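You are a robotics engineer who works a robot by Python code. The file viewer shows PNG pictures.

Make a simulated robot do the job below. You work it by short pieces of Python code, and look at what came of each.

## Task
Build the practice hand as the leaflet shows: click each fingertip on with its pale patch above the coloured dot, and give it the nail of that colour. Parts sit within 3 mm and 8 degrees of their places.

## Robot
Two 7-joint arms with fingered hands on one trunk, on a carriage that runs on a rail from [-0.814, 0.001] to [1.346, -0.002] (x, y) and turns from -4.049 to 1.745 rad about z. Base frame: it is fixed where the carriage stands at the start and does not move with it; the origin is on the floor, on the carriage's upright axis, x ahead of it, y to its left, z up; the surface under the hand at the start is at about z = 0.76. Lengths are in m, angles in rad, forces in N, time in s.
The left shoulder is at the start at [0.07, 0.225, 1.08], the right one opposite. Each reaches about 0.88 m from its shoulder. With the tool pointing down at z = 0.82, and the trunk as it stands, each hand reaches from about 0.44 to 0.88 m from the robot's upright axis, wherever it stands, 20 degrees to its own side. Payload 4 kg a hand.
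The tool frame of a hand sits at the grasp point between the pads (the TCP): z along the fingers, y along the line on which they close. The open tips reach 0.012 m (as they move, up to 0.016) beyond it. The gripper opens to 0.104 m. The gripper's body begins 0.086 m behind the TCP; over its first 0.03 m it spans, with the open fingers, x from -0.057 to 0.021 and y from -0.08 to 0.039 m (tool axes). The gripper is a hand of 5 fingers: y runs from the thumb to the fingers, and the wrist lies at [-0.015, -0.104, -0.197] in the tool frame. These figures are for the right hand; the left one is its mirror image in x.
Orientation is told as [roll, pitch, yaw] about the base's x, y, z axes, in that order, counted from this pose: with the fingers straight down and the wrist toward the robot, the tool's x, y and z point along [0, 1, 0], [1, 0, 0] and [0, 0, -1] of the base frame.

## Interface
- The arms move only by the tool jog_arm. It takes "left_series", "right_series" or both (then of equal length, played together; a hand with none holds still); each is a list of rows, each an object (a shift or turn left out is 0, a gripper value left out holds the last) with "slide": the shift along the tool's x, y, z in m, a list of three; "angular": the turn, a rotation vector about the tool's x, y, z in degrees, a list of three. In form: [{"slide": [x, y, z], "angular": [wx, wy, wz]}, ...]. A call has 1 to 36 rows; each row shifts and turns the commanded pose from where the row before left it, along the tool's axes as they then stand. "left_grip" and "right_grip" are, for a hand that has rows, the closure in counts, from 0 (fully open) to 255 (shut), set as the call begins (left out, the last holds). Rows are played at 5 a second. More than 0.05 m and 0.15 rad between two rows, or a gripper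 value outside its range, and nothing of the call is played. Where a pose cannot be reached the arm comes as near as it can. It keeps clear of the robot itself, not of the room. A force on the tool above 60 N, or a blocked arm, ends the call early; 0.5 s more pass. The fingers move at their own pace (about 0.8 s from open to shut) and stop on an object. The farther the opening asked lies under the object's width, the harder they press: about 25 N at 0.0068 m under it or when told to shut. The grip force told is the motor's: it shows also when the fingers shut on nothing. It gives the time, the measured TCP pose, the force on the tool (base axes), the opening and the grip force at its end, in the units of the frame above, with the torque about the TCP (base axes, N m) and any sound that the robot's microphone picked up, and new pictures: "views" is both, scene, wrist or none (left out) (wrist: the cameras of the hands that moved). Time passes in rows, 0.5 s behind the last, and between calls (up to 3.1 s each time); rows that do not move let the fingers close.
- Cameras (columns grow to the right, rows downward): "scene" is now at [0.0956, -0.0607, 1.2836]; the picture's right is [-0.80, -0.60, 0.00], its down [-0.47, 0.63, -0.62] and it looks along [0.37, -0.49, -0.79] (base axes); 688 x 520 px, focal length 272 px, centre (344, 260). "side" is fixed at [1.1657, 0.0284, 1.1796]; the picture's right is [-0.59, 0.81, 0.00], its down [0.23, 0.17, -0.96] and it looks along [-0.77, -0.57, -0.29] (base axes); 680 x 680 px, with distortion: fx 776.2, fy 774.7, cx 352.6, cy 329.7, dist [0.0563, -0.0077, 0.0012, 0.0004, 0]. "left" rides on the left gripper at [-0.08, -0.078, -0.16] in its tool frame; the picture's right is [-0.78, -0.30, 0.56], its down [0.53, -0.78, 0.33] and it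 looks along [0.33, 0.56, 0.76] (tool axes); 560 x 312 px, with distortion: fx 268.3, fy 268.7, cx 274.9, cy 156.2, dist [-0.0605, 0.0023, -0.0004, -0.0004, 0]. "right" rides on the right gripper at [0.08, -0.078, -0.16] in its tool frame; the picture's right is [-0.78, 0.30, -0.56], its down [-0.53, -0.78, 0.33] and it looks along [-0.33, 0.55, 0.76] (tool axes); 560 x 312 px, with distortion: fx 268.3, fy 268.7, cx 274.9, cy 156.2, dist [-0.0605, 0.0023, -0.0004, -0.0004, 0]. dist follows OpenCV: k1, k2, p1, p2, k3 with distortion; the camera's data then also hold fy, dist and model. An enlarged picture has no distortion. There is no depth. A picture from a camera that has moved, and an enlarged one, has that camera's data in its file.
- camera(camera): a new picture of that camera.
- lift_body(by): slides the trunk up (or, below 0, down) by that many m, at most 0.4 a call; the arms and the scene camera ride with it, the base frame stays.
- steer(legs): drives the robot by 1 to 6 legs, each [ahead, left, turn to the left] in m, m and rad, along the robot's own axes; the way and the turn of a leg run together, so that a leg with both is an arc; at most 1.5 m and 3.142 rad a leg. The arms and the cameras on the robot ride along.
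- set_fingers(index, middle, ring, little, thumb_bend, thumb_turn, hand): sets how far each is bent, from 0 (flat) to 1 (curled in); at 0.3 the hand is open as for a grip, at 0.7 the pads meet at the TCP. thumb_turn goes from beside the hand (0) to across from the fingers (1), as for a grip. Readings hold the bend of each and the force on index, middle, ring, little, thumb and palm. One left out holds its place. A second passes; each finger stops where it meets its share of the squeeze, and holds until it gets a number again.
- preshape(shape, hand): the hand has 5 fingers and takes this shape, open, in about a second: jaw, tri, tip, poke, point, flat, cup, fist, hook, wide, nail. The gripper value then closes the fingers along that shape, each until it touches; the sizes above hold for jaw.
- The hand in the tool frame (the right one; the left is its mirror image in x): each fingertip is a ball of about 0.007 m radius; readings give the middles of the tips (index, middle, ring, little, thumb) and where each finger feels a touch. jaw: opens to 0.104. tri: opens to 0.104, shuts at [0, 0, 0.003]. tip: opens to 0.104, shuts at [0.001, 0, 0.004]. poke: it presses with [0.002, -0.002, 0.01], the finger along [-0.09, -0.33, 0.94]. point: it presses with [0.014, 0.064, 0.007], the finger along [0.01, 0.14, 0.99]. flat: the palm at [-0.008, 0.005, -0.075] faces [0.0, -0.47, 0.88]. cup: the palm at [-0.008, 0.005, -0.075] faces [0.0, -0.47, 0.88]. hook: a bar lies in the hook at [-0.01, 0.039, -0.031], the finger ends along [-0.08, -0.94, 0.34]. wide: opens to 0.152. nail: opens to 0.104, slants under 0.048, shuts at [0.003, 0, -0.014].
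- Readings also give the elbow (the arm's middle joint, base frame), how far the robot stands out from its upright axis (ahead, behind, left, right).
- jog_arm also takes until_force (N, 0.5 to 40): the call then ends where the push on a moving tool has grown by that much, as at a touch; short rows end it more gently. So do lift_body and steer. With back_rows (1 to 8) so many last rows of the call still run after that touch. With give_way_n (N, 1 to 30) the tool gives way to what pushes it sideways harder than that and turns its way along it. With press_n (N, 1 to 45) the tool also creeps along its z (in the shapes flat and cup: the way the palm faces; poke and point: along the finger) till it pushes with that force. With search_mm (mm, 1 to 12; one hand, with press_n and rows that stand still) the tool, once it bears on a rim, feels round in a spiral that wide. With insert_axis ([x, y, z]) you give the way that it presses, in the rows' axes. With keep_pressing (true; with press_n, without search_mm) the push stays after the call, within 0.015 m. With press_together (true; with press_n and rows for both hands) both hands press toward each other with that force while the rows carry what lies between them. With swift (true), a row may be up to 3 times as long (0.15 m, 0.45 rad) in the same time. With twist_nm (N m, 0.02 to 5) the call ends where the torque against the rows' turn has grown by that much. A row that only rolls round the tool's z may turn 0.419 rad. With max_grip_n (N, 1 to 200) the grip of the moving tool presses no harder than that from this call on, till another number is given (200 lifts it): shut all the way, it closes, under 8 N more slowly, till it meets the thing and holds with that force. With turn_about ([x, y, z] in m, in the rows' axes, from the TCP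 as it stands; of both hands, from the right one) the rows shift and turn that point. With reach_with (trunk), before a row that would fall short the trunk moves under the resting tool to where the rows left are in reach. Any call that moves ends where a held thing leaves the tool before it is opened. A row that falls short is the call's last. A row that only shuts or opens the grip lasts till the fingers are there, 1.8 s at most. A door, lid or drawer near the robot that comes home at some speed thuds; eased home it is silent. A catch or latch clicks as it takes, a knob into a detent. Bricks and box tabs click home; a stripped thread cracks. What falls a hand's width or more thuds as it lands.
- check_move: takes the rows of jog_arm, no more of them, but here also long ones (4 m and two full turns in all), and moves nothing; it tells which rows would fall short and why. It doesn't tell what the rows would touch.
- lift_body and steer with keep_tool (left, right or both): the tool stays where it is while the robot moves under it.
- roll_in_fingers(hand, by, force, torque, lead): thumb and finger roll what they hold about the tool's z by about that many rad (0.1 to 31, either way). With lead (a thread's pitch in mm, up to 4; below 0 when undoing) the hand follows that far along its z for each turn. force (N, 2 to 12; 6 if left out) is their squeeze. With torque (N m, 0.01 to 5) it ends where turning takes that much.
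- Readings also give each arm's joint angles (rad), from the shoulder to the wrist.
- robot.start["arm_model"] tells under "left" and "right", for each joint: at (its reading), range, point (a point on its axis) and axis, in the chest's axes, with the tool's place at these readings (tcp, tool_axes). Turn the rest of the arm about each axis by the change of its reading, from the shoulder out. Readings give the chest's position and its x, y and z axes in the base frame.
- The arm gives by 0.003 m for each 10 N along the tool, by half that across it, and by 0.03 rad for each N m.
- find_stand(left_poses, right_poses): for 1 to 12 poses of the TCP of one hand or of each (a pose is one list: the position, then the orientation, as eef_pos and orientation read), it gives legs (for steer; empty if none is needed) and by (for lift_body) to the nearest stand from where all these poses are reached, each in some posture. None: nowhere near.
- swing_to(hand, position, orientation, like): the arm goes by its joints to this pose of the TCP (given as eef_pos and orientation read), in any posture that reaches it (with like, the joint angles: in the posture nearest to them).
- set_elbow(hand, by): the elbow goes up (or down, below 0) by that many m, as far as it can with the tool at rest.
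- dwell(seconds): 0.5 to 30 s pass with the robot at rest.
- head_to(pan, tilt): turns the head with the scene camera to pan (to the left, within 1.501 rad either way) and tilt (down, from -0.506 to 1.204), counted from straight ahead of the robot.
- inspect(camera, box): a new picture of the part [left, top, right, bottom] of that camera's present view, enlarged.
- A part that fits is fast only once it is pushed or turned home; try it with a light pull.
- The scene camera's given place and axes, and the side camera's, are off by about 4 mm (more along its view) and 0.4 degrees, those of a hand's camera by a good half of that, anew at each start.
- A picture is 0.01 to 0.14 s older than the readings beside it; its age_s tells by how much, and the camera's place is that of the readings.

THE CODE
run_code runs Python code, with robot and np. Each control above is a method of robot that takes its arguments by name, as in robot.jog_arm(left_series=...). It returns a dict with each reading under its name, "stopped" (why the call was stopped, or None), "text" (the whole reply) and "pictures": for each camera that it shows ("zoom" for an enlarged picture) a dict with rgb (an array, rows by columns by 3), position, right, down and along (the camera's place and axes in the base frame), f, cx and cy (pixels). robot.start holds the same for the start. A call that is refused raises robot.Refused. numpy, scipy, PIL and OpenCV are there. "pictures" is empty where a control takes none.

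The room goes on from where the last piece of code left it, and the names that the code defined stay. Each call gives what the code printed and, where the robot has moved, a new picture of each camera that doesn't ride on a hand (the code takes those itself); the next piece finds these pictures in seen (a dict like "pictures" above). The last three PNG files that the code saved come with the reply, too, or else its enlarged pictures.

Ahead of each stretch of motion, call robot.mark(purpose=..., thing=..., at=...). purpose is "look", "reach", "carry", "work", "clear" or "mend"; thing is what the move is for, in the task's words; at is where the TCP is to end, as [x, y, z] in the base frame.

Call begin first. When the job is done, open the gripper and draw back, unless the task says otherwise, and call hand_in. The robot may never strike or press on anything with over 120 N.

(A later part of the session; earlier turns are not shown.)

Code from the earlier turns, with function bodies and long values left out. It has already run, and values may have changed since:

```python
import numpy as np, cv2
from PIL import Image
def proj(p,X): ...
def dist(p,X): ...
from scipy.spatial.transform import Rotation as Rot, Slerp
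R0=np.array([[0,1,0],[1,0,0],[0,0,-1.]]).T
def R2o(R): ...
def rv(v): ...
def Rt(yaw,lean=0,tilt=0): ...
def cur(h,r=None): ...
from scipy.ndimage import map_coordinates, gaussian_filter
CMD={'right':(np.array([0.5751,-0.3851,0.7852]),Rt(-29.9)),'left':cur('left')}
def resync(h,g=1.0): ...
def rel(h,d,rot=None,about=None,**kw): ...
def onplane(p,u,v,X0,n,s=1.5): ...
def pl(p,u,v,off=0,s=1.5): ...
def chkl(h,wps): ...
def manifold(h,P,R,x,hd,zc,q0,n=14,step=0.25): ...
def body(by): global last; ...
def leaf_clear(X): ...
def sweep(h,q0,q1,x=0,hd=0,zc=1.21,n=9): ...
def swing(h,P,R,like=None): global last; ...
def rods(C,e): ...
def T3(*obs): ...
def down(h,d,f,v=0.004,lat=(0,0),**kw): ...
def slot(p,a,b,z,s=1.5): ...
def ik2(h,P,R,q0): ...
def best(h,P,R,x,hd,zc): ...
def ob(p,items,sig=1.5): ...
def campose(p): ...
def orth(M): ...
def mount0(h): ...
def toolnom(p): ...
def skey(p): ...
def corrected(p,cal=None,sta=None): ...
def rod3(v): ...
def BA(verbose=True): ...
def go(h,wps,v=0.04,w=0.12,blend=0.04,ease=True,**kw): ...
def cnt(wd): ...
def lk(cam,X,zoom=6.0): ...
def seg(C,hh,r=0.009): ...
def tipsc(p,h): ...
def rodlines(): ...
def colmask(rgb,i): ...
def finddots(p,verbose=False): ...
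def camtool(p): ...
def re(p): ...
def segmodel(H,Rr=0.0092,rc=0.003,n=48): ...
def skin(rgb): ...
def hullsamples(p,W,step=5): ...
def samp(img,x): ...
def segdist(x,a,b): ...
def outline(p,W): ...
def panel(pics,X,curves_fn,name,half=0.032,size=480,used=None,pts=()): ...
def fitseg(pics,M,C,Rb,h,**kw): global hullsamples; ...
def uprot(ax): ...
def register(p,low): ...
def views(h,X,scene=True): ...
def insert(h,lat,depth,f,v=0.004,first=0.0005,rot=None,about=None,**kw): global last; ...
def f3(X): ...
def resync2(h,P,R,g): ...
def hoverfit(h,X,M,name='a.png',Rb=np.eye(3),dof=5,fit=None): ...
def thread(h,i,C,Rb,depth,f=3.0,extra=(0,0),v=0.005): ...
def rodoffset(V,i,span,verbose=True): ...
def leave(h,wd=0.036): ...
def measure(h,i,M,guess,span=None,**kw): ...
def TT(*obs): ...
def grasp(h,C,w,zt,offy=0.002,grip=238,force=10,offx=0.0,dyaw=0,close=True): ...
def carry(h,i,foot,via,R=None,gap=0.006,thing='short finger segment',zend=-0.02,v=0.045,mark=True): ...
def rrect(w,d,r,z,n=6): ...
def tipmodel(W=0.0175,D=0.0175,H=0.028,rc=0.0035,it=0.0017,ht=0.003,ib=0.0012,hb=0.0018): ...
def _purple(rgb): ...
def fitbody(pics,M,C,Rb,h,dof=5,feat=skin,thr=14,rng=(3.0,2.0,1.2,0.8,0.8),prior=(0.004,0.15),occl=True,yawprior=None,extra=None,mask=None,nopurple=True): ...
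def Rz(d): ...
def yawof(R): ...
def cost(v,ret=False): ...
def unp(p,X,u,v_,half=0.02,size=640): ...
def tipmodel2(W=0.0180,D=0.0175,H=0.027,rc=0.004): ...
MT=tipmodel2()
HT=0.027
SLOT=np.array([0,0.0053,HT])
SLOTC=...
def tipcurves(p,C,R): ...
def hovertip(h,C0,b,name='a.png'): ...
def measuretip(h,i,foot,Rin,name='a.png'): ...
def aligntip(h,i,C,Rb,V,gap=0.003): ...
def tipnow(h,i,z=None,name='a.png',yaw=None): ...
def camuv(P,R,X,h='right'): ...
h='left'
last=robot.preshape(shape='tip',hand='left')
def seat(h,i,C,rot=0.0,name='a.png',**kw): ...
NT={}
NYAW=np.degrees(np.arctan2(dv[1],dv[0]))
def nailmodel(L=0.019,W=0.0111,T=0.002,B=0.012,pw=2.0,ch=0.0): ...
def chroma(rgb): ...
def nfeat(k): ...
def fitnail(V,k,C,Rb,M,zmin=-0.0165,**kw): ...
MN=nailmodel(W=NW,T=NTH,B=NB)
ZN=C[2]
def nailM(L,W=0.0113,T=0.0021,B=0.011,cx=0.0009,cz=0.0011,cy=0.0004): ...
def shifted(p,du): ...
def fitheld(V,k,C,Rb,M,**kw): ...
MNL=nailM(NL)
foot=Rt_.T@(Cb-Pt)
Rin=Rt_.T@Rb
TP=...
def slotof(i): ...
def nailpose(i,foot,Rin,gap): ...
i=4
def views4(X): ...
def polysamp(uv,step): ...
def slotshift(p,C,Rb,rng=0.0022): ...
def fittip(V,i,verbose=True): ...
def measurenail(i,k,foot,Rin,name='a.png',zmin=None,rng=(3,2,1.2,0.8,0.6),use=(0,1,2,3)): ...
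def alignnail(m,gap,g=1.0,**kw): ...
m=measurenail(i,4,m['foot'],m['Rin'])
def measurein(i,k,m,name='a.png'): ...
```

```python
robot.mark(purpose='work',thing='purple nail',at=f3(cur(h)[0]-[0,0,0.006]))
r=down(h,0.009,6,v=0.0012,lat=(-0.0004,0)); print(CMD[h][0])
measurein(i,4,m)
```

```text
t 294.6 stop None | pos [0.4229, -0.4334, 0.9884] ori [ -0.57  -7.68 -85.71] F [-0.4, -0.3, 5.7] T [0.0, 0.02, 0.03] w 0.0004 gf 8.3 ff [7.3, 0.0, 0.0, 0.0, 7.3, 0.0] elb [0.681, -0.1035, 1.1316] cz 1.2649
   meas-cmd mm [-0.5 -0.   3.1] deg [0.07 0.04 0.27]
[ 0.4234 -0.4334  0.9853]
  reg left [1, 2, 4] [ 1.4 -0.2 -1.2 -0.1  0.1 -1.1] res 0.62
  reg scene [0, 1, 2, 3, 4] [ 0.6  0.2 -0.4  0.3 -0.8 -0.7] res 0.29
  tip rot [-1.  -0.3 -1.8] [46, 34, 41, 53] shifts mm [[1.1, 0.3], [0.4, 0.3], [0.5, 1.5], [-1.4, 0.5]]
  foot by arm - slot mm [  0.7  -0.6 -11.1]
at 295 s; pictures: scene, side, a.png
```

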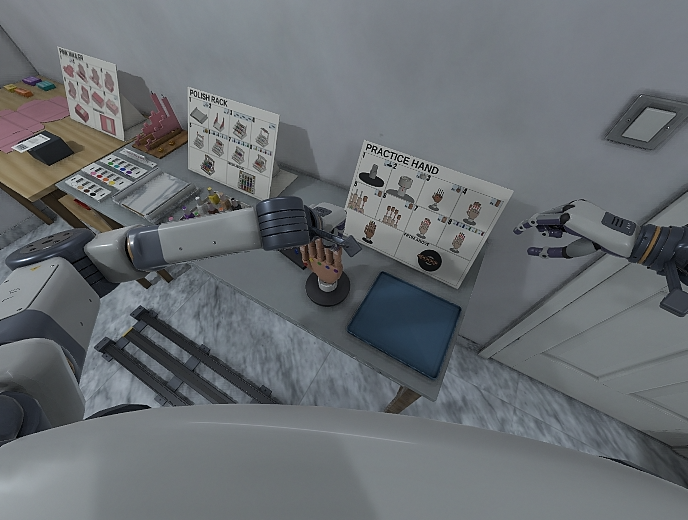

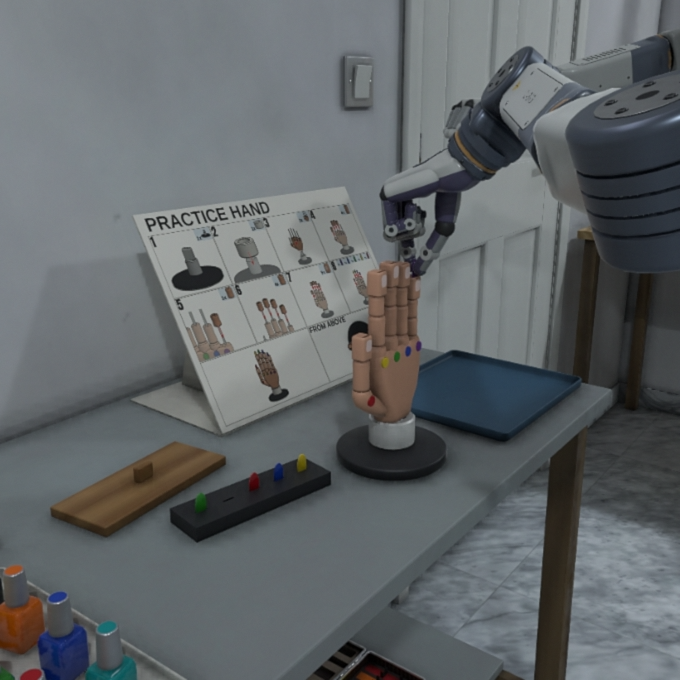

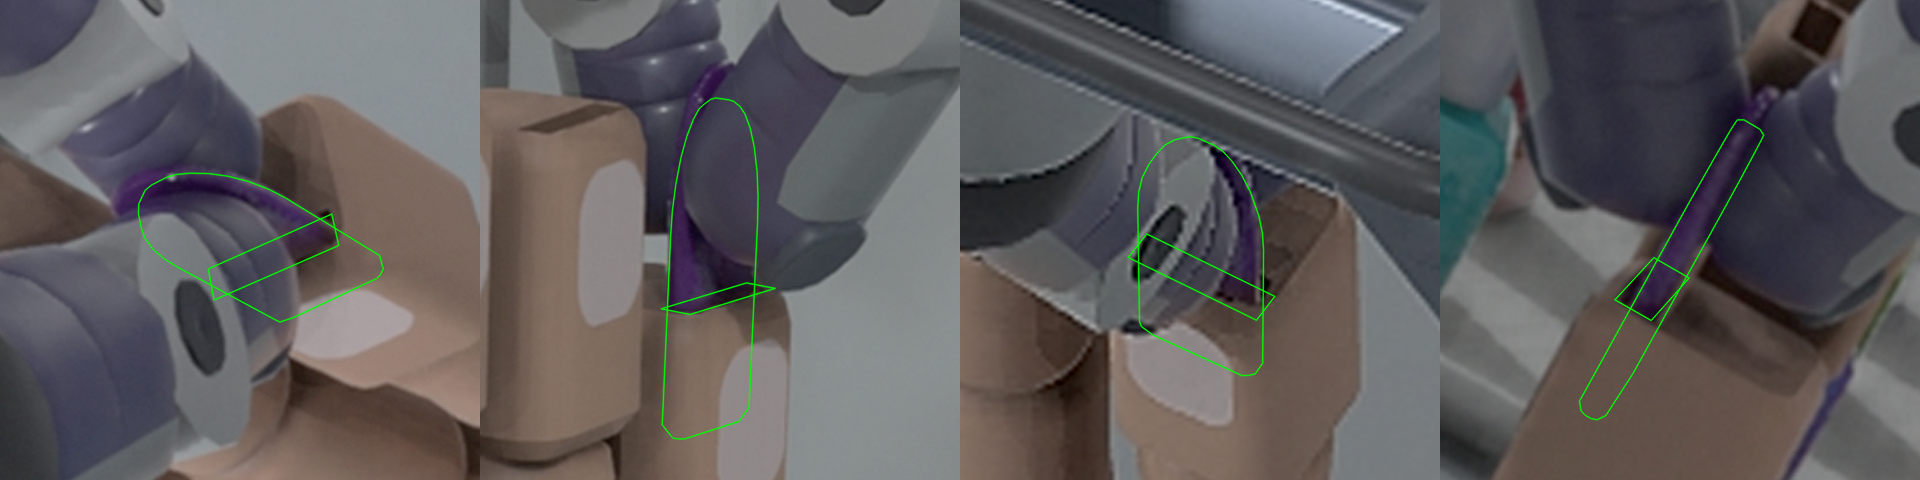

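```python
r=robot.inspect(camera='side',box=[235,340,305,410]); Image.fromarray(cv2.resize(r['pictures']['zoom']['rgb'],None,fx=1.6,fy=1.6,interpolation=cv2.INTER_CUBIC)).save('a.png')
r=robot.inspect(camera='side',box=[335,240,395,320]); Image.fromarray(cv2.resize(r['pictures']['zoom']['rgb'],None,fx=1.6,fy=1.6,interpolation=cv2.INTER_CUBIC)).save('b.png')
print(last['left_touch'],last['left_finger forces'])
```

```text
[[-0.0018, -0.0015, 0.0036], None, None, None, [-0.0005, -0.0034, 0.0032]] [7.3, 0.0, 0.0, 0.0, 7.3, 0.0]
at 295 s; pictures: a.png, b.png
```

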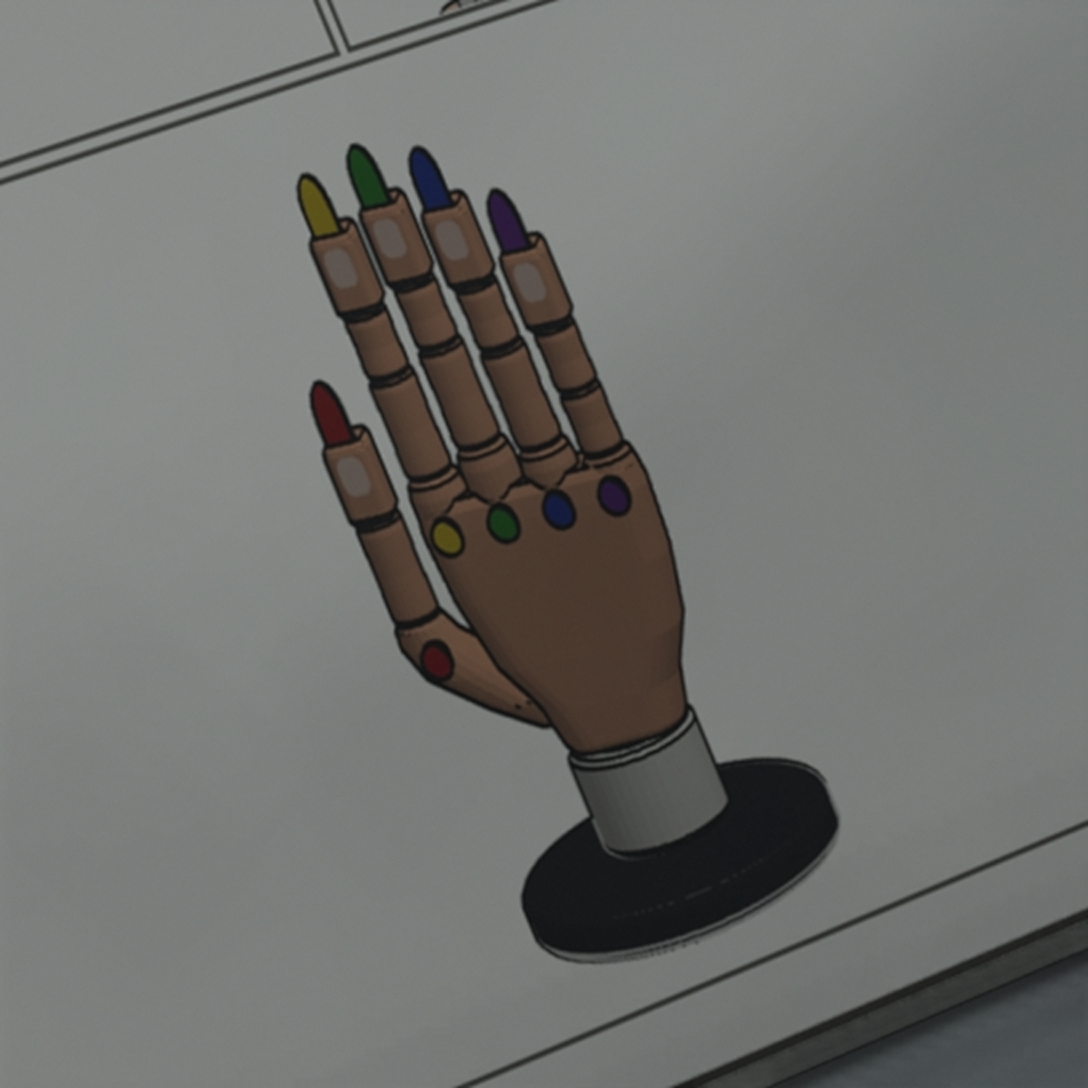

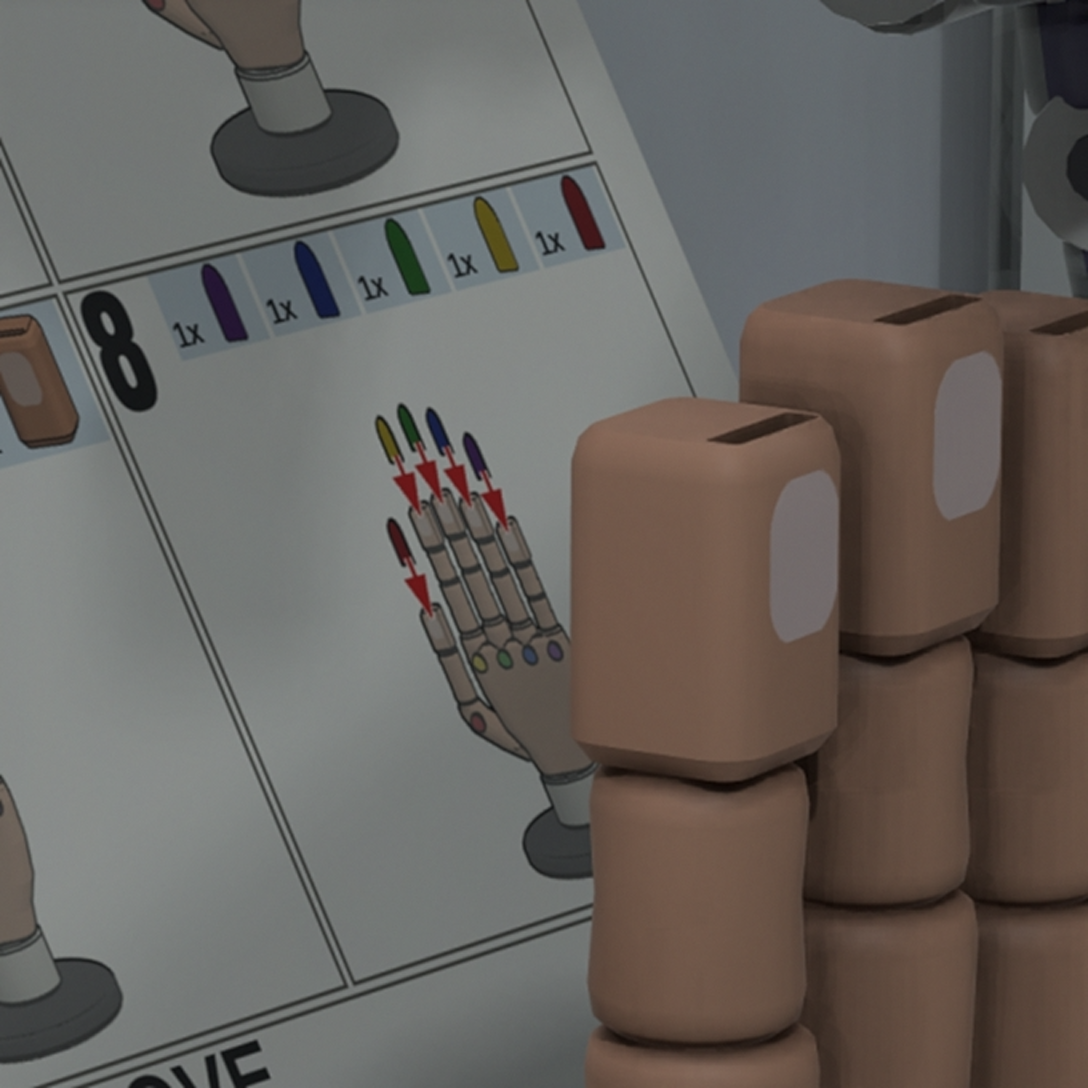

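```python
def nailtop(i,k,name=None):
    p=lk('side',slotof(i)+[0,0,0.008],6); Ct,Rtip=TP[i][0],Rz(TP[i][1]); d,sc=slotshift(p,Ct,Rtip,0.004); q=shifted(p,d); S_=slotof(i)
    F=gaussian_filter(nfeat(k)(p['rgb']),0.8); zs=np.arange(0.012,0.032,0.0001)
    pr=np.max([samp(F,proj(q,S_+[dx,0,0]+zs[:,None]*[0,0,1])) for dx in np.arange(-0.004,0.0041,0.0005)],0); z=zs[np.nonzero(pr>9)[0].max()] if (pr>9).any() else np.nan
    print('  nail stands %.1f mm proud'%(z*1000))
    if name: panel([q],S_+[0,0,0.008],lambda p:[Ct+SLOTC@Rtip.T],name,half=0.02,size=480,pts=[S_+[0,0,z]])
    return z
nailtop(4,4,'b.png')
r=down(h,0.0022,5,v=0.0012,still=1); nailtop(4,4,'a.png'); print(last['left_touch'])
```

```text
nail stands 20.4 mm proud
t 295.6 stop None | pos [0.4231, -0.4326, 0.9875] ori [ -0.63  -7.85 -85.71] F [-0.3, 0.0, 9.3] T [0.03, 0.01, 0.0] w 0.0005 gf 7.7 ff [7.8, 0.1, 0.1, 0.1, 7.9, 0.1] elb [0.6777, -0.1029, 1.1324] cz 1.2649
   meas-cmd mm [-0.3  0.8  4.4] deg [-0.1   0.09  0.26]
  nail stands 20.3 mm proud
[[-0.0024, -0.001, 0.0026], None, None, None, [-0.0009, -0.0029, 0.0028]]
at 296 s; pictures: scene, side, b.png, a.png
```

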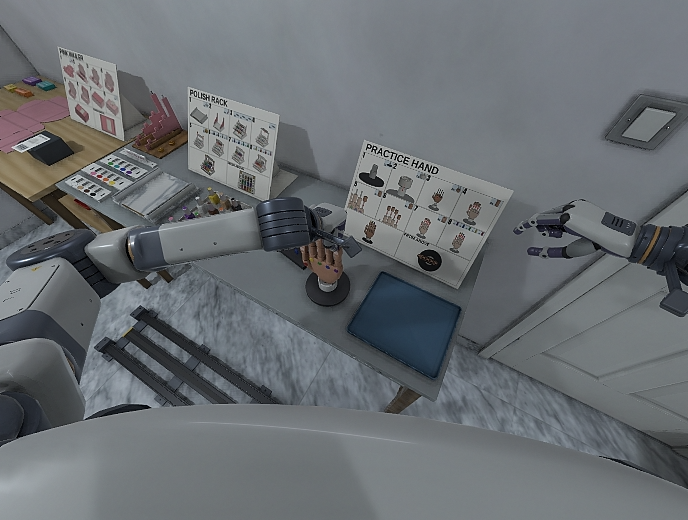

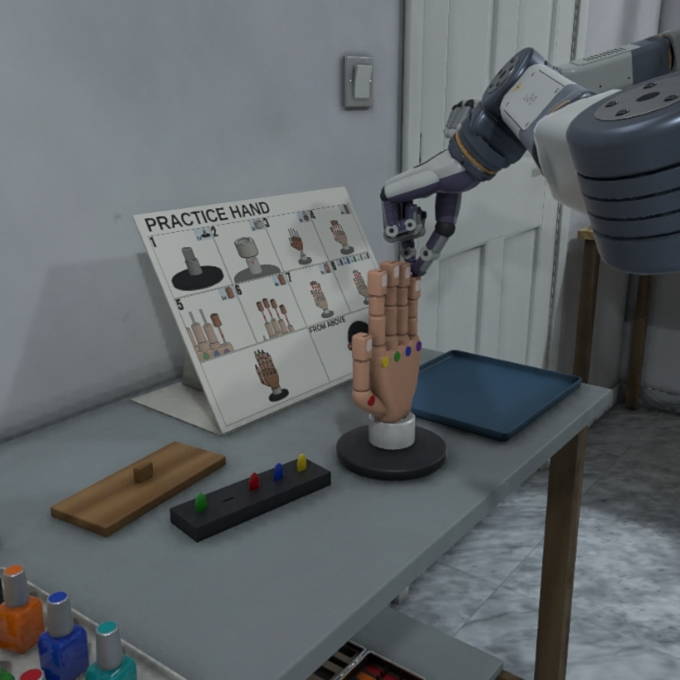

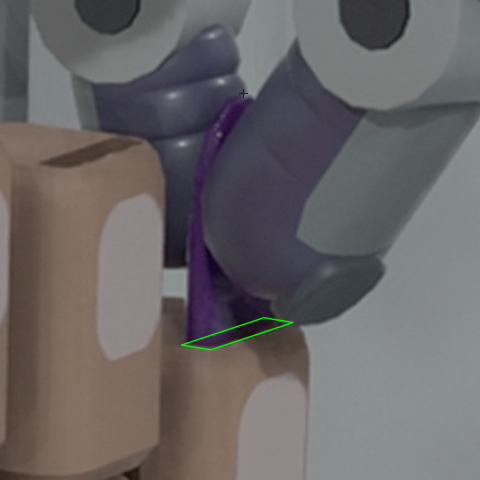

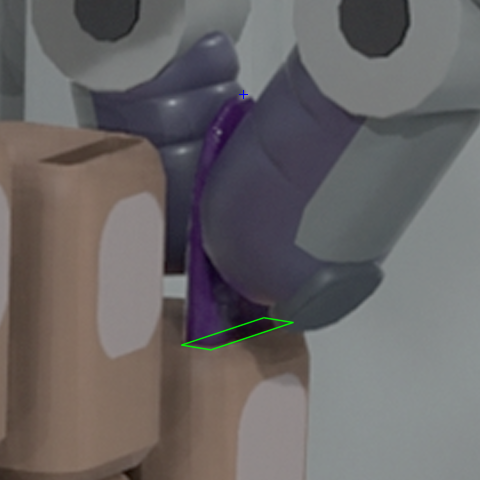

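```python
NL=0.030; MNL=nailM(NL,T=0.0019)
robot.mark(purpose='clear',thing='purple nail',at=[0.423,-0.432,1.04])
rel(h,[0,0,0.0052],v=0.003,ease=False)
leave(h,0.02); resync(h,0.7)
RIN=Rt(-90).T@Rz(-8)@rv([np.radians(7),0,0]); PIN=np.array([-0.0012,-0.002,0.003])
def nailgrasp(top,yaw,below=0.0062):
    R=Rz(yaw)@RIN.T; return np.array(top)-[0,0,below]-R@PIN,R
for k_ in (0,1,2,3): NT[k_]=NT[k_]+[-0.0007,-0.0006,0]+np.array([0.0005,0.002,0]); NT[k_][2]=ZN
k=3; G_,RG=nailgrasp(NT[k],NYAW); P,R=CMD[h]; print(G_,np.degrees(R2o(RG)),'camera',G_+RG@[-0.08,-0.078,-0.16])
robot.mark(purpose='reach',thing='blue nail',at=f3(G_))
go(h,[(np.r_[P[:2],1.045],R),((0.57,-0.455,1.045),Rt(-90,0,-7)),(np.r_[G_[:2]+[0.004,0],0.97],RG),(G_+[0,0,0.028],RG)],v=0.04,w=0.1,still=1)
def hovernail(k,name='a.png'):
    w=lk('left',NT[k]-[0,0,0.008],4); s_=lk('side',NT[k]-[0,0,0.008],6)
    C,Rb,inf=fitnail([w,s_],k,NT[k],Rz(NYAW),MN,prior=(0.004,0.03),yawprior=0.04,rng=(4,3,2,1.2,0.8,0.6))
    print('  seen-known mm',np.round((C-NT[k])*1000,1),np.round(np.degrees(Rot.from_matrix(Rb).as_rotvec()),1),inf['n'],round(inf['mean'],2))
    panel([w,s_],C-[0,0,0.008],lambda p:[outline(p,C+MN@Rb.T)],name,half=0.02,size=480,used=inf['used']); return C,yawof(Rb),w
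C,b,w=hovernail(k)
```

```text
t 296.4 stop None | pos [0.4233, -0.4326, 0.9897] ori [ -0.69  -7.39 -85.6 ] F [0.9, 0.9, 2.0] T [0.02, -0.01, 0.0] w 0.0 gf 7.5 ff [6.4, 0.0, 0.1, 0.0, 6.5, 0.1] elb [0.6776, -0.1032, 1.1298] cz 1.2647
   meas-cmd mm [-0.1  0.8  1.4] deg [0.35 0.18 0.36]
[ 0.6044 -0.4866  0.7909] [ -0.979   -6.9315 -94.3858] camera [ 0.5347 -0.384   0.9416]
t 300.8 stop None | pos [0.6061, -0.4869, 0.8181] ori [ -0.86  -7.1  -94.48] F [0.8, -0.4, -0.1] T [-0.02, -0.04, -0.01] w 0.0225 gf 0.1 ff [0.0, 0.0, 0.0, 0.0, 0.0, 0.0] elb [0.6817, -0.0642, 1.1052] cz 1.266
   meas-cmd mm [ 1.7 -0.3 -0.8] deg [-0.18 -0.1  -0.08]
  seen-known mm [-0.4  0.2  0.2] [ -0.4  -0.3 -11.9] [23, 43] 0.12
at 301 s; pictures: scene, side, a.png
```

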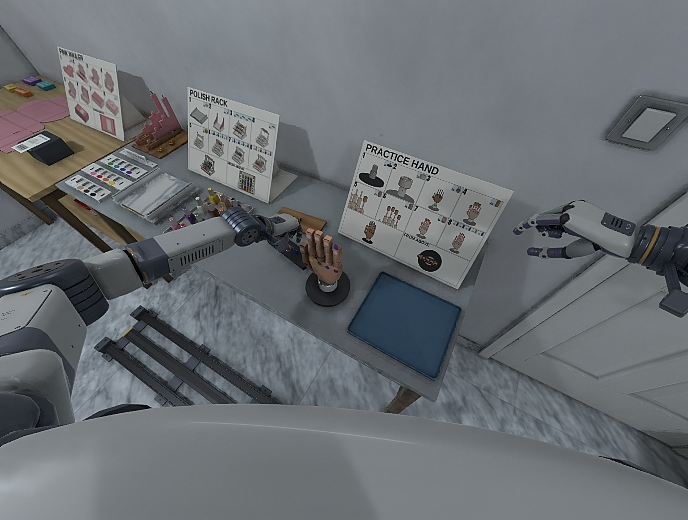

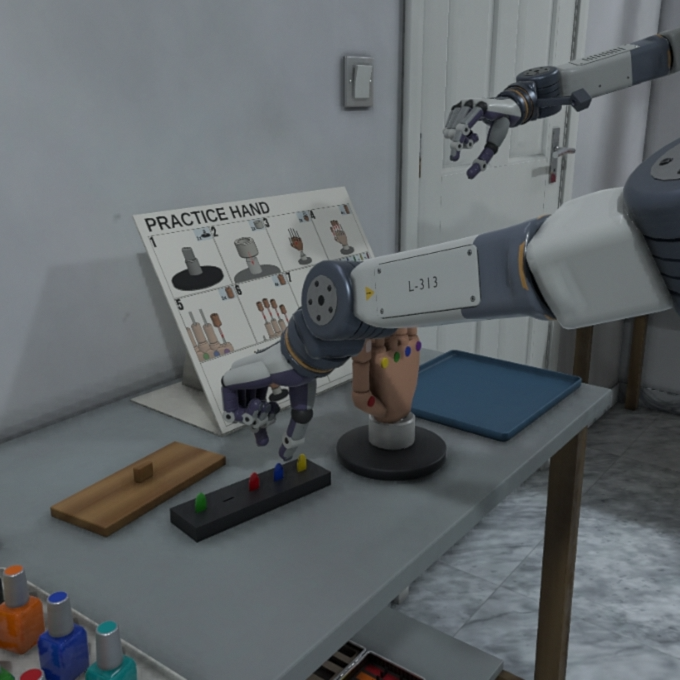

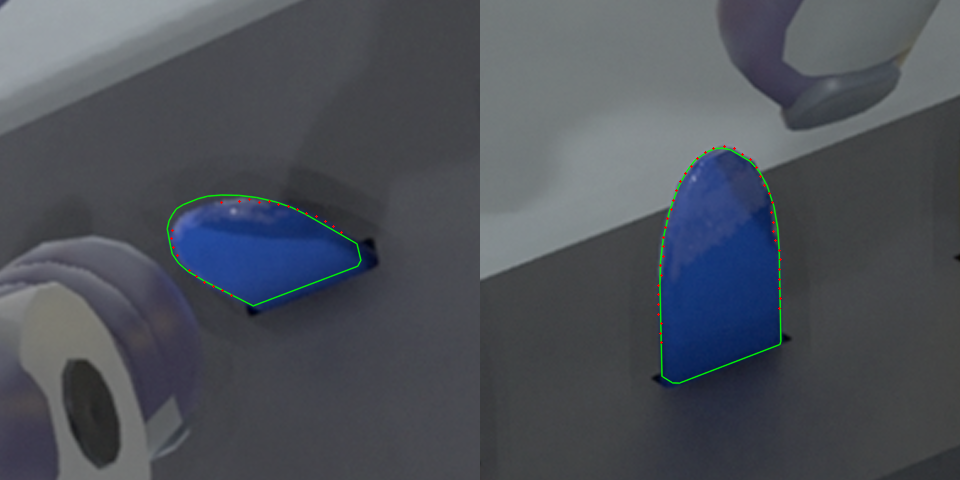

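```python
def picknail(k,C,b,w):
    NT[k]=C.copy(); G_,RG=nailgrasp(C,b); Pt,Rt_=w['tool']; resync2('left',Pt,Rt_,0.6); P,R=CMD['left']; d=G_-Pt; Rn=RG@Rt_.T@R
    go('left',[(P+d*[1,1,0.35],Rn),(P+d,Rn)],v=0.01,w=0.1,blend=0.004,gain=0,quiet=True)
    go('left',[],grip=255,still=1,max_grip_n=8); t=last['left_touch']; print('  touch',t,last['left_fingertips'][0],last['left_fingertips'][4])
    assert t[0] and t[4]
    Pt,Rt_=cur('left'); return Rt_.T@(C-[0,0,NL]-Pt)
def carrynail(i,thing,foot,via,gap=0.005):
    T_,R_=nailpose(i,foot,RIN,gap); P,R=CMD['left']
    robot.mark(purpose='carry',thing=thing,at=f3(T_-[0,0,gap+0.01]))
    go('left',[(P+[0,0,0.014],R)],v=0.004,ease=False,gain=0,quiet=True)
    go('left',via(P,R,T_,R_)+[(T_+[0,0,0.015],R_),(T_,R_)],v=0.04,w=0.1,still=1)
foot=picknail(k,C,b,w); print(np.round(foot*1000,1))
i=3
carrynail(i,'blue nail',foot,lambda P,R,T_,R_:[(np.r_[P[:2]+[0.004,0],0.98],R),((0.57,-0.455,1.06),Rt(-88,0,-7)),(np.r_[T_[:2]+[0.004,0],1.06],R_)])
m=measurenail(i,k,foot,RIN,rng=(4,3,2,1.2,0.8,0.6))
```

```text
t 303.6 stop None | pos [0.6048, -0.4863, 0.7916] ori [ -0.86  -6.99 -93.79] F [-0.15, -0.04, -0.01] T [0.03, 0.0, 0.03] w 0.0 gf 8.2 ff [4.2, 0.1, 0.0, 0.1, 4.2, 0.0] elb [0.6703, -0.0643, 1.0907] cz 1.266
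   meas-cmd mm [ 1.2 -0.2  0.7] deg [-0.13 -0.14 -0.01]
  touch [[-0.0019, -0.0005, 0.0044], None, None, None, [-0.0013, -0.0031, 0.003]] [-0.0021, 0.0035, 0.0036] [0.0002, -0.009, 0.0025]
[-1.6 -4.8 27.2]
t 307.9 stop None | pos [0.4479, -0.4324, 1.0278] ori [ -0.92  -6.99 -81.25] F [-0.1, 0.5, 0.3] T [-0.03, 0.01, 0.01] w 0.0 gf 7.7 ff [8.7, 0.0, 0.0, 0.0, 8.5, 0.1] elb [0.6874, -0.1043, 1.1569] cz 1.2655
   meas-cmd mm [-0.5 -1.   1.9] deg [-0.05 -0.07 -0.3 ]
  reg left [1, 2, 4] [ 1.8 -0.5 -0.7 -0.3 -0.2 -0.8] res 0.53
  reg scene [0, 1, 2, 3, 4] [ 0.1  0.3 -0.2  0.5 -1.3 -1.5] res 0.25
  tip rot [-0.1 -0.4  3.5] [61, 38, 69, 45] shifts mm [[0.9, -0.5], [-0.0, 0.2], [0.6, 0.1], [0.3, 1.5]]
  nail foot - slot mm [ 1.68 -0.8   8.48] rot [-2.7  0.2 -1.4] [16, 44, 17, 40] 0.11 sd [ 0.2  0.1  0.1 13.2 30.9 12.2] in tool [-0.8 -5.7 24.6] [  0.9   6.4 173.2]
at 308 s; pictures: scene, side, a.png
```

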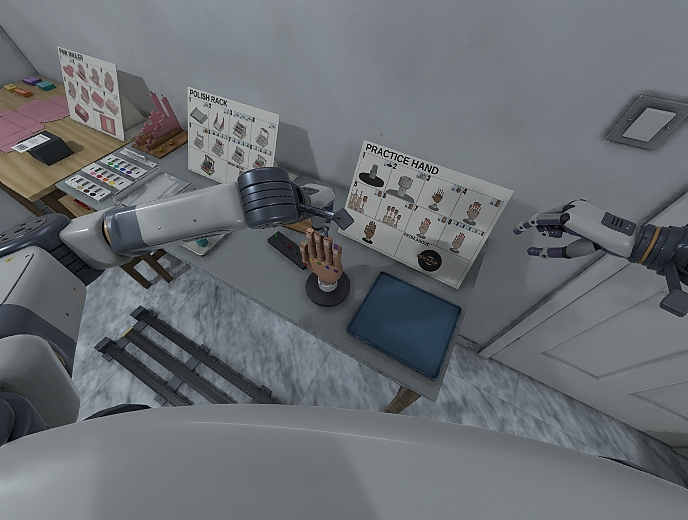

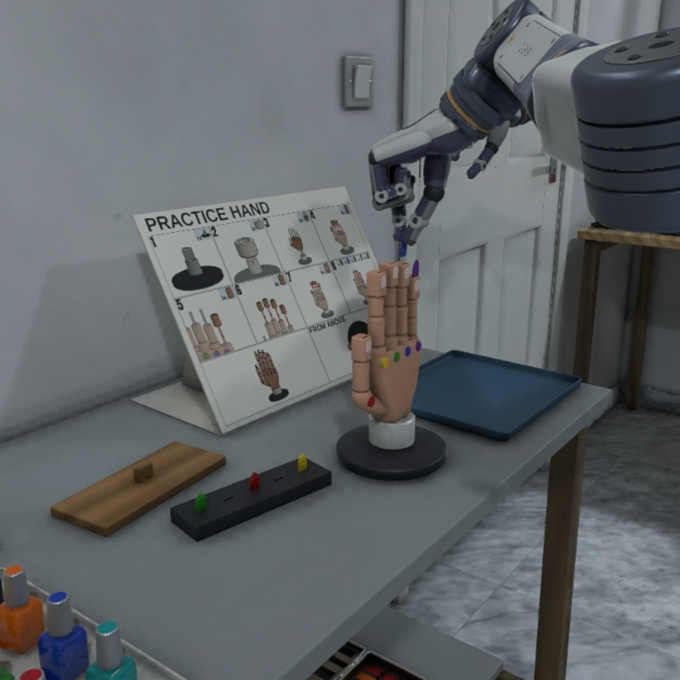

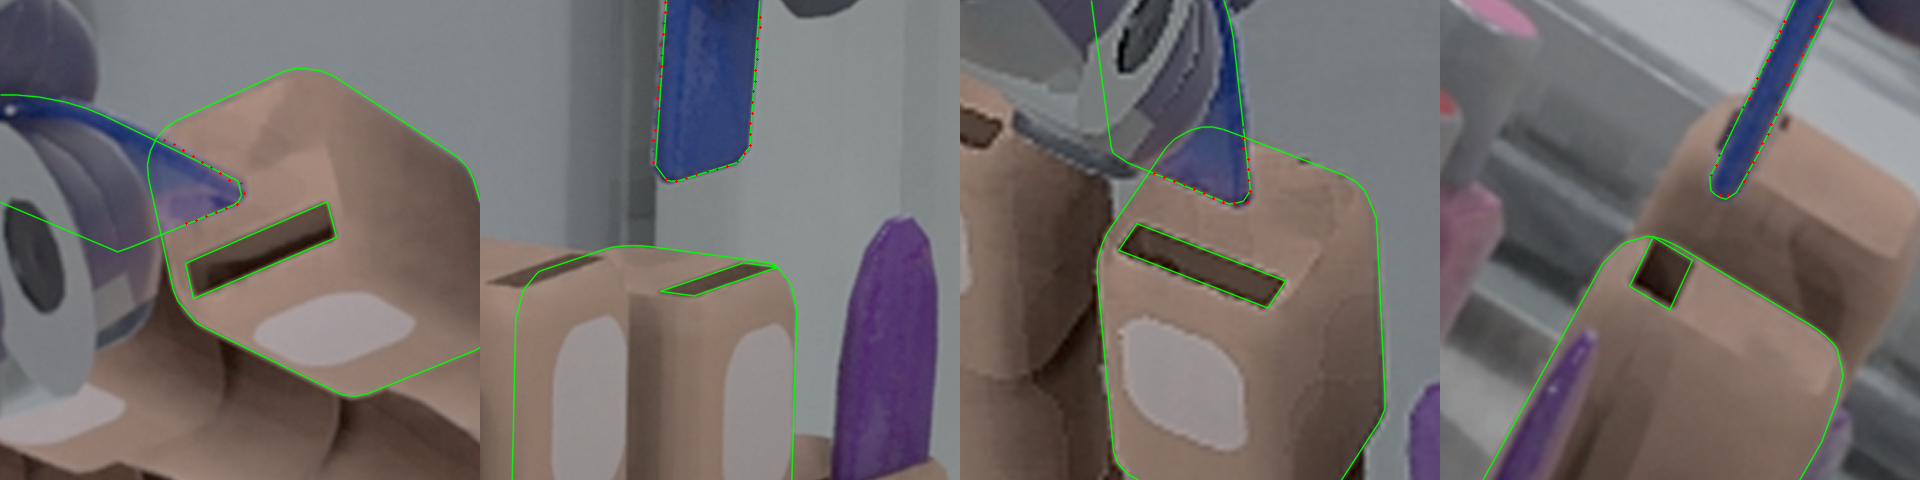

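```python
TP[3]=(TP[3][0],3.0)
alignnail(m,0.002)
m=measurenail(i,k,m['foot'],m['Rin'])
```

```text
t 308.7 stop None | pos [0.446, -0.4335, 1.0219] ori [ -0.4   -4.41 -79.41] F [-0.6, 0.8, 0.8] T [0.01, 0.0, -0.01] w 0.0 gf 8.2 ff [8.6, 0.0, 0.0, 0.0, 8.6, 0.0] elb [0.6867, -0.1093, 1.1544] cz 1.2655
   meas-cmd mm [-1.3 -0.4  1.8] deg [-0.05 -0.08  0.37]
few dots left [2]
  reg scene [0, 2, 3, 4] [ 0.2  0.3 -0.2  0.3 -0.9 -1.1] res 0.2
  tip rot [-0.1 -0.2  3.8] [48, 32, 58, 37] shifts mm [[0.9, -1.0], [-0.2, 0.3], [0.3, 0.1], [0.2, 1.3]]
  nail foot - slot mm [-0.7  -0.07  1.82] rot [ 0.1 -1.4 -0.8] [14, 48, 17, 42] 0.1 sd [ 0.2  0.1  0.2 12.1 27.  10.4] in tool [-0.3 -5.7 25.6] [  2.5   6.5 172.1]
at 309 s; pictures: scene, side, a.png
```

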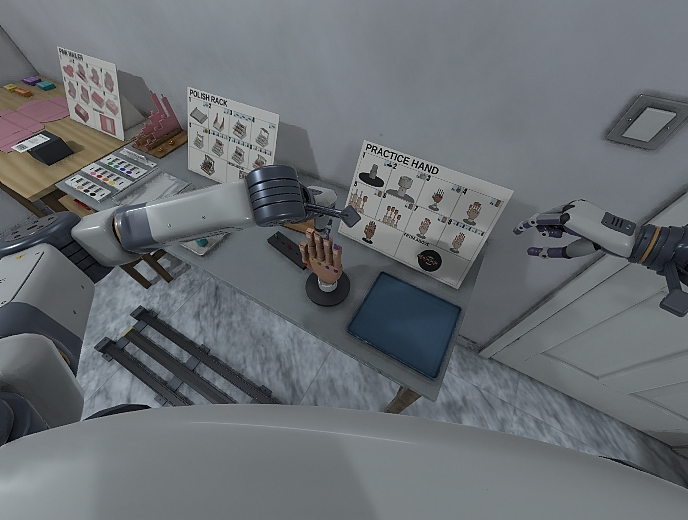

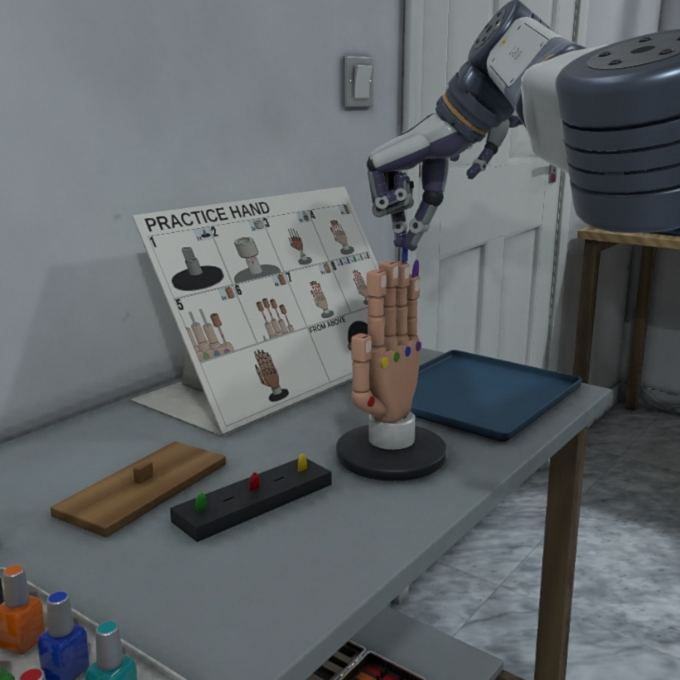

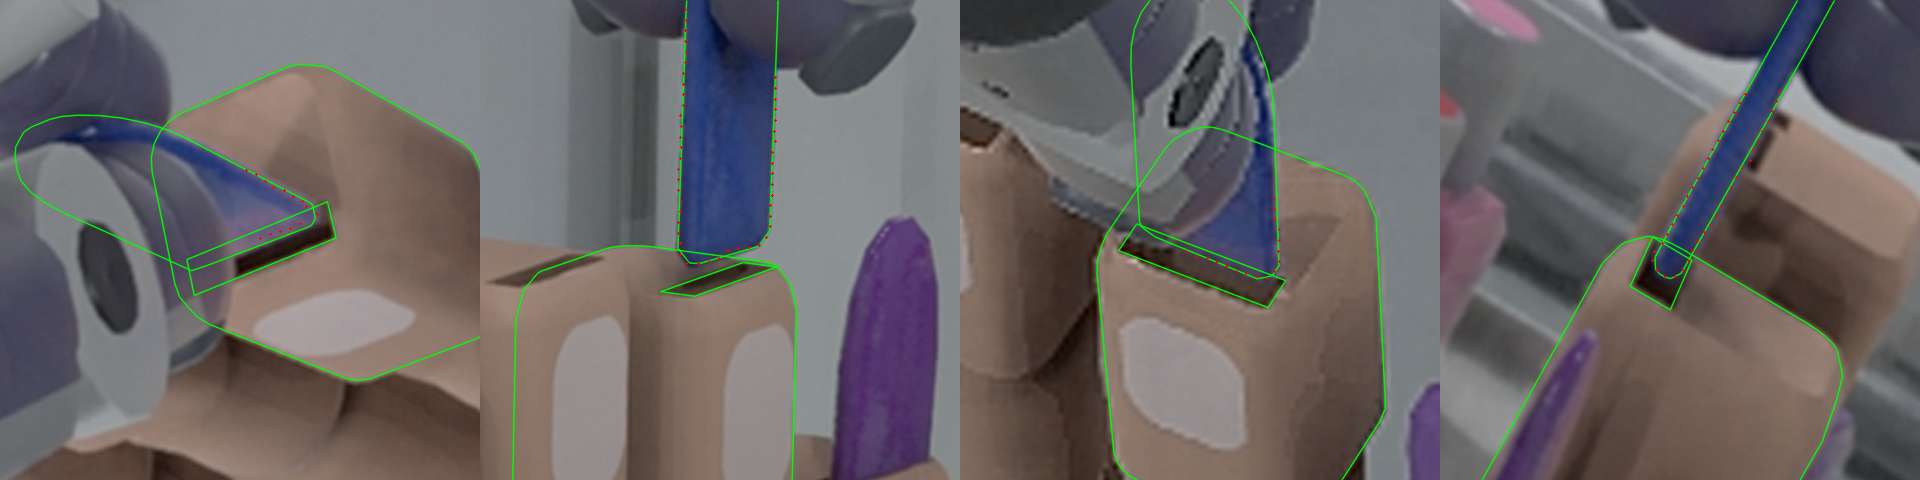

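```python
def seatnail(i,k,m,thing,g=0.8):
    d=(m['S']-m['C'])*g
    robot.mark(purpose='work',thing=thing,at=f3(m['tool'][0]-[0,0,m['e'][2]+0.010]))
    insert('left',d[:2],m['e'][2]+0.010+0.0025,5,v=0.0017,first=0.0003)
    measurein(i,k,m); return nailtop(i,k)
z=seatnail(i,k,m,'blue nail')
```

```text
t 311.6 stop stopped in row 11 (left hand): the force on the tool changed by as much as was asked; the commanded pose now lies on the row's line, as far along as the tool got | pos [0.4463, -0.4331, 1.0096] ori [ -0.29  -4.41 -79.41] F [0.9, -0.2, 1.0] T [-0.02, 0.03, -0.02] w 0.0 gf 8.3 ff [9.7, 0.0, 0.1, 0.0, 9.4, 0.1] elb [0.6842, -0.1112, 1.1467] cz 1.2655
   >> stopped in row 11 (left hand): the force on the tool changed by as much as was asked; the commanded pose now lies on the row's line, as far along as the tool got
   went down 12.3 mm of 14.3
  reg left [1, 2, 4] [ 0.3  0.4 -1.4  0.1  0.1 -0.7] res 0.41
  reg scene [0, 1, 2, 3, 4] [ 0.2  0.3 -0.3  0.4 -1.  -1.3] res 0.14
  tip rot [-0.7 -0.5  4. ] [40, 28, 43, 35] shifts mm [[1.4, -0.1], [0.3, 0.4], [0.5, 0.7], [-0.1, 1.3]]
  foot by arm - slot mm [ -0.1   0.9 -11. ]
  nail stands 25.9 mm proud
at 312 s; pictures: scene, side, a.png
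```

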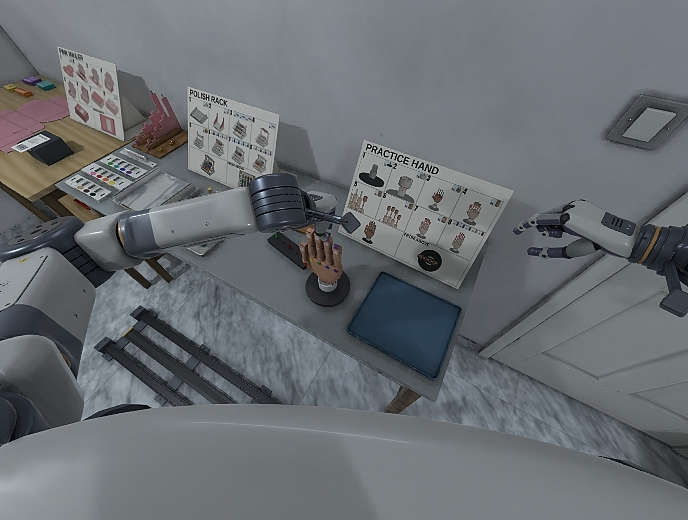

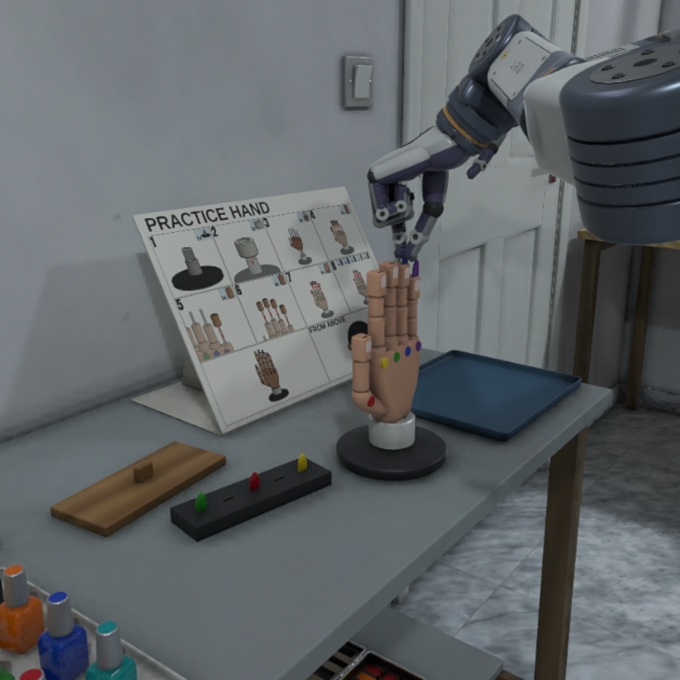

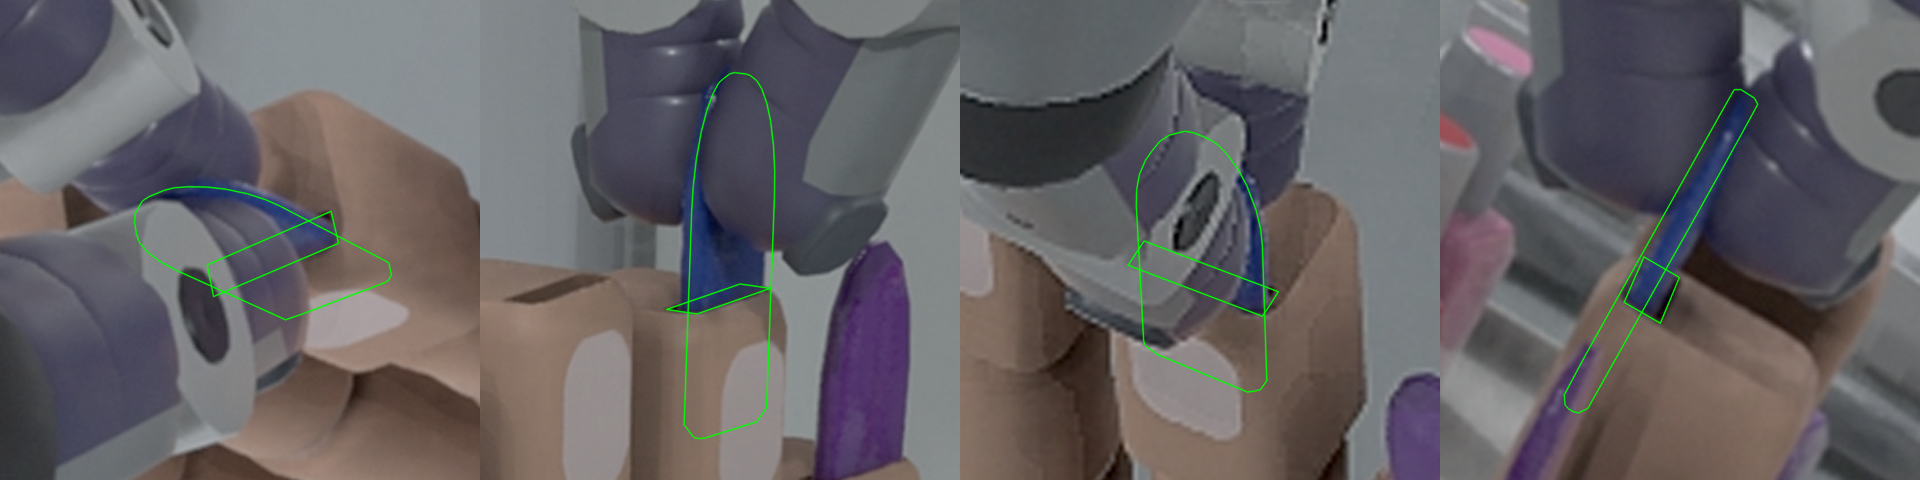

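```python
def nextnail(thing_old,k,thing,via):
    P,R=CMD['left']; robot.mark(purpose='clear',thing=thing_old,at=f3(np.r_[P[:2],1.06]))
    leave('left',0.02)
    G_,RG=nailgrasp(NT[k],NYAW); P,R=CMD['left']; print(G_,'camera',G_+RG@[-0.08,-0.078,-0.16])
    robot.mark(purpose='reach',thing=thing,at=f3(G_))
    go('left',via(P,R,G_,RG)+[(G_+[0,0,0.028],RG)],v=0.04,w=0.1,still=1)
    return hovernail(k)
k=2
C,b,w=nextnail('blue nail',k,'green nail',lambda P,R,G_,RG:[(np.r_[P[:2],1.062],R),((0.60,-0.465,1.05),Rt(-90,0,-7)),(np.r_[G_[:2]-[0.005,0],0.93],RG)])
def standing(i,k,name='b.png'):
    "a nail in its slot, seen by the cameras that are free"
    X=slotof(i)+[0,0,0.008]; V=[lk('scene',X,6),lk('right',X,6),lk('side',X,6)]
    Ct,Rtip=TP[i][0],Rz(TP[i][1]); V=[shifted(p,slotshift(p,Ct,Rtip,0.003)[0]) for p in V]; Cb=slotof(i)-[0,0,0.010]
    panel(V,X,lambda p:[outline(p,Cb+MNL@Rtip.T),Ct+SLOTC@Rtip.T],name,half=0.022,size=480)
standing(3,3)
```

```text
[ 0.6979 -0.5063  0.7909] camera [ 0.6282 -0.4037  0.9416]
t 316.5 stop None | pos [0.6979, -0.5041, 0.8179] ori [ -1.09  -6.76 -94.19] F [-0.1, 0.5, -0.7] T [-0.03, 0.01, 0.01] w 0.0209 gf 0.1 ff [0.1, 0.0, 0.0, 0.0, 0.0, 0.0] elb [0.6723, -0.078, 1.1001] cz 1.2657
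   meas-cmd mm [ 0.   2.2 -1. ] deg [0.18 0.1  0.18]
  seen-known mm [-0.2  0.7  0.2] [ -0.7  -0.1 -12. ] [31, 43] 0.09
at 316 s; pictures: scene, side, a.png, b.png
```

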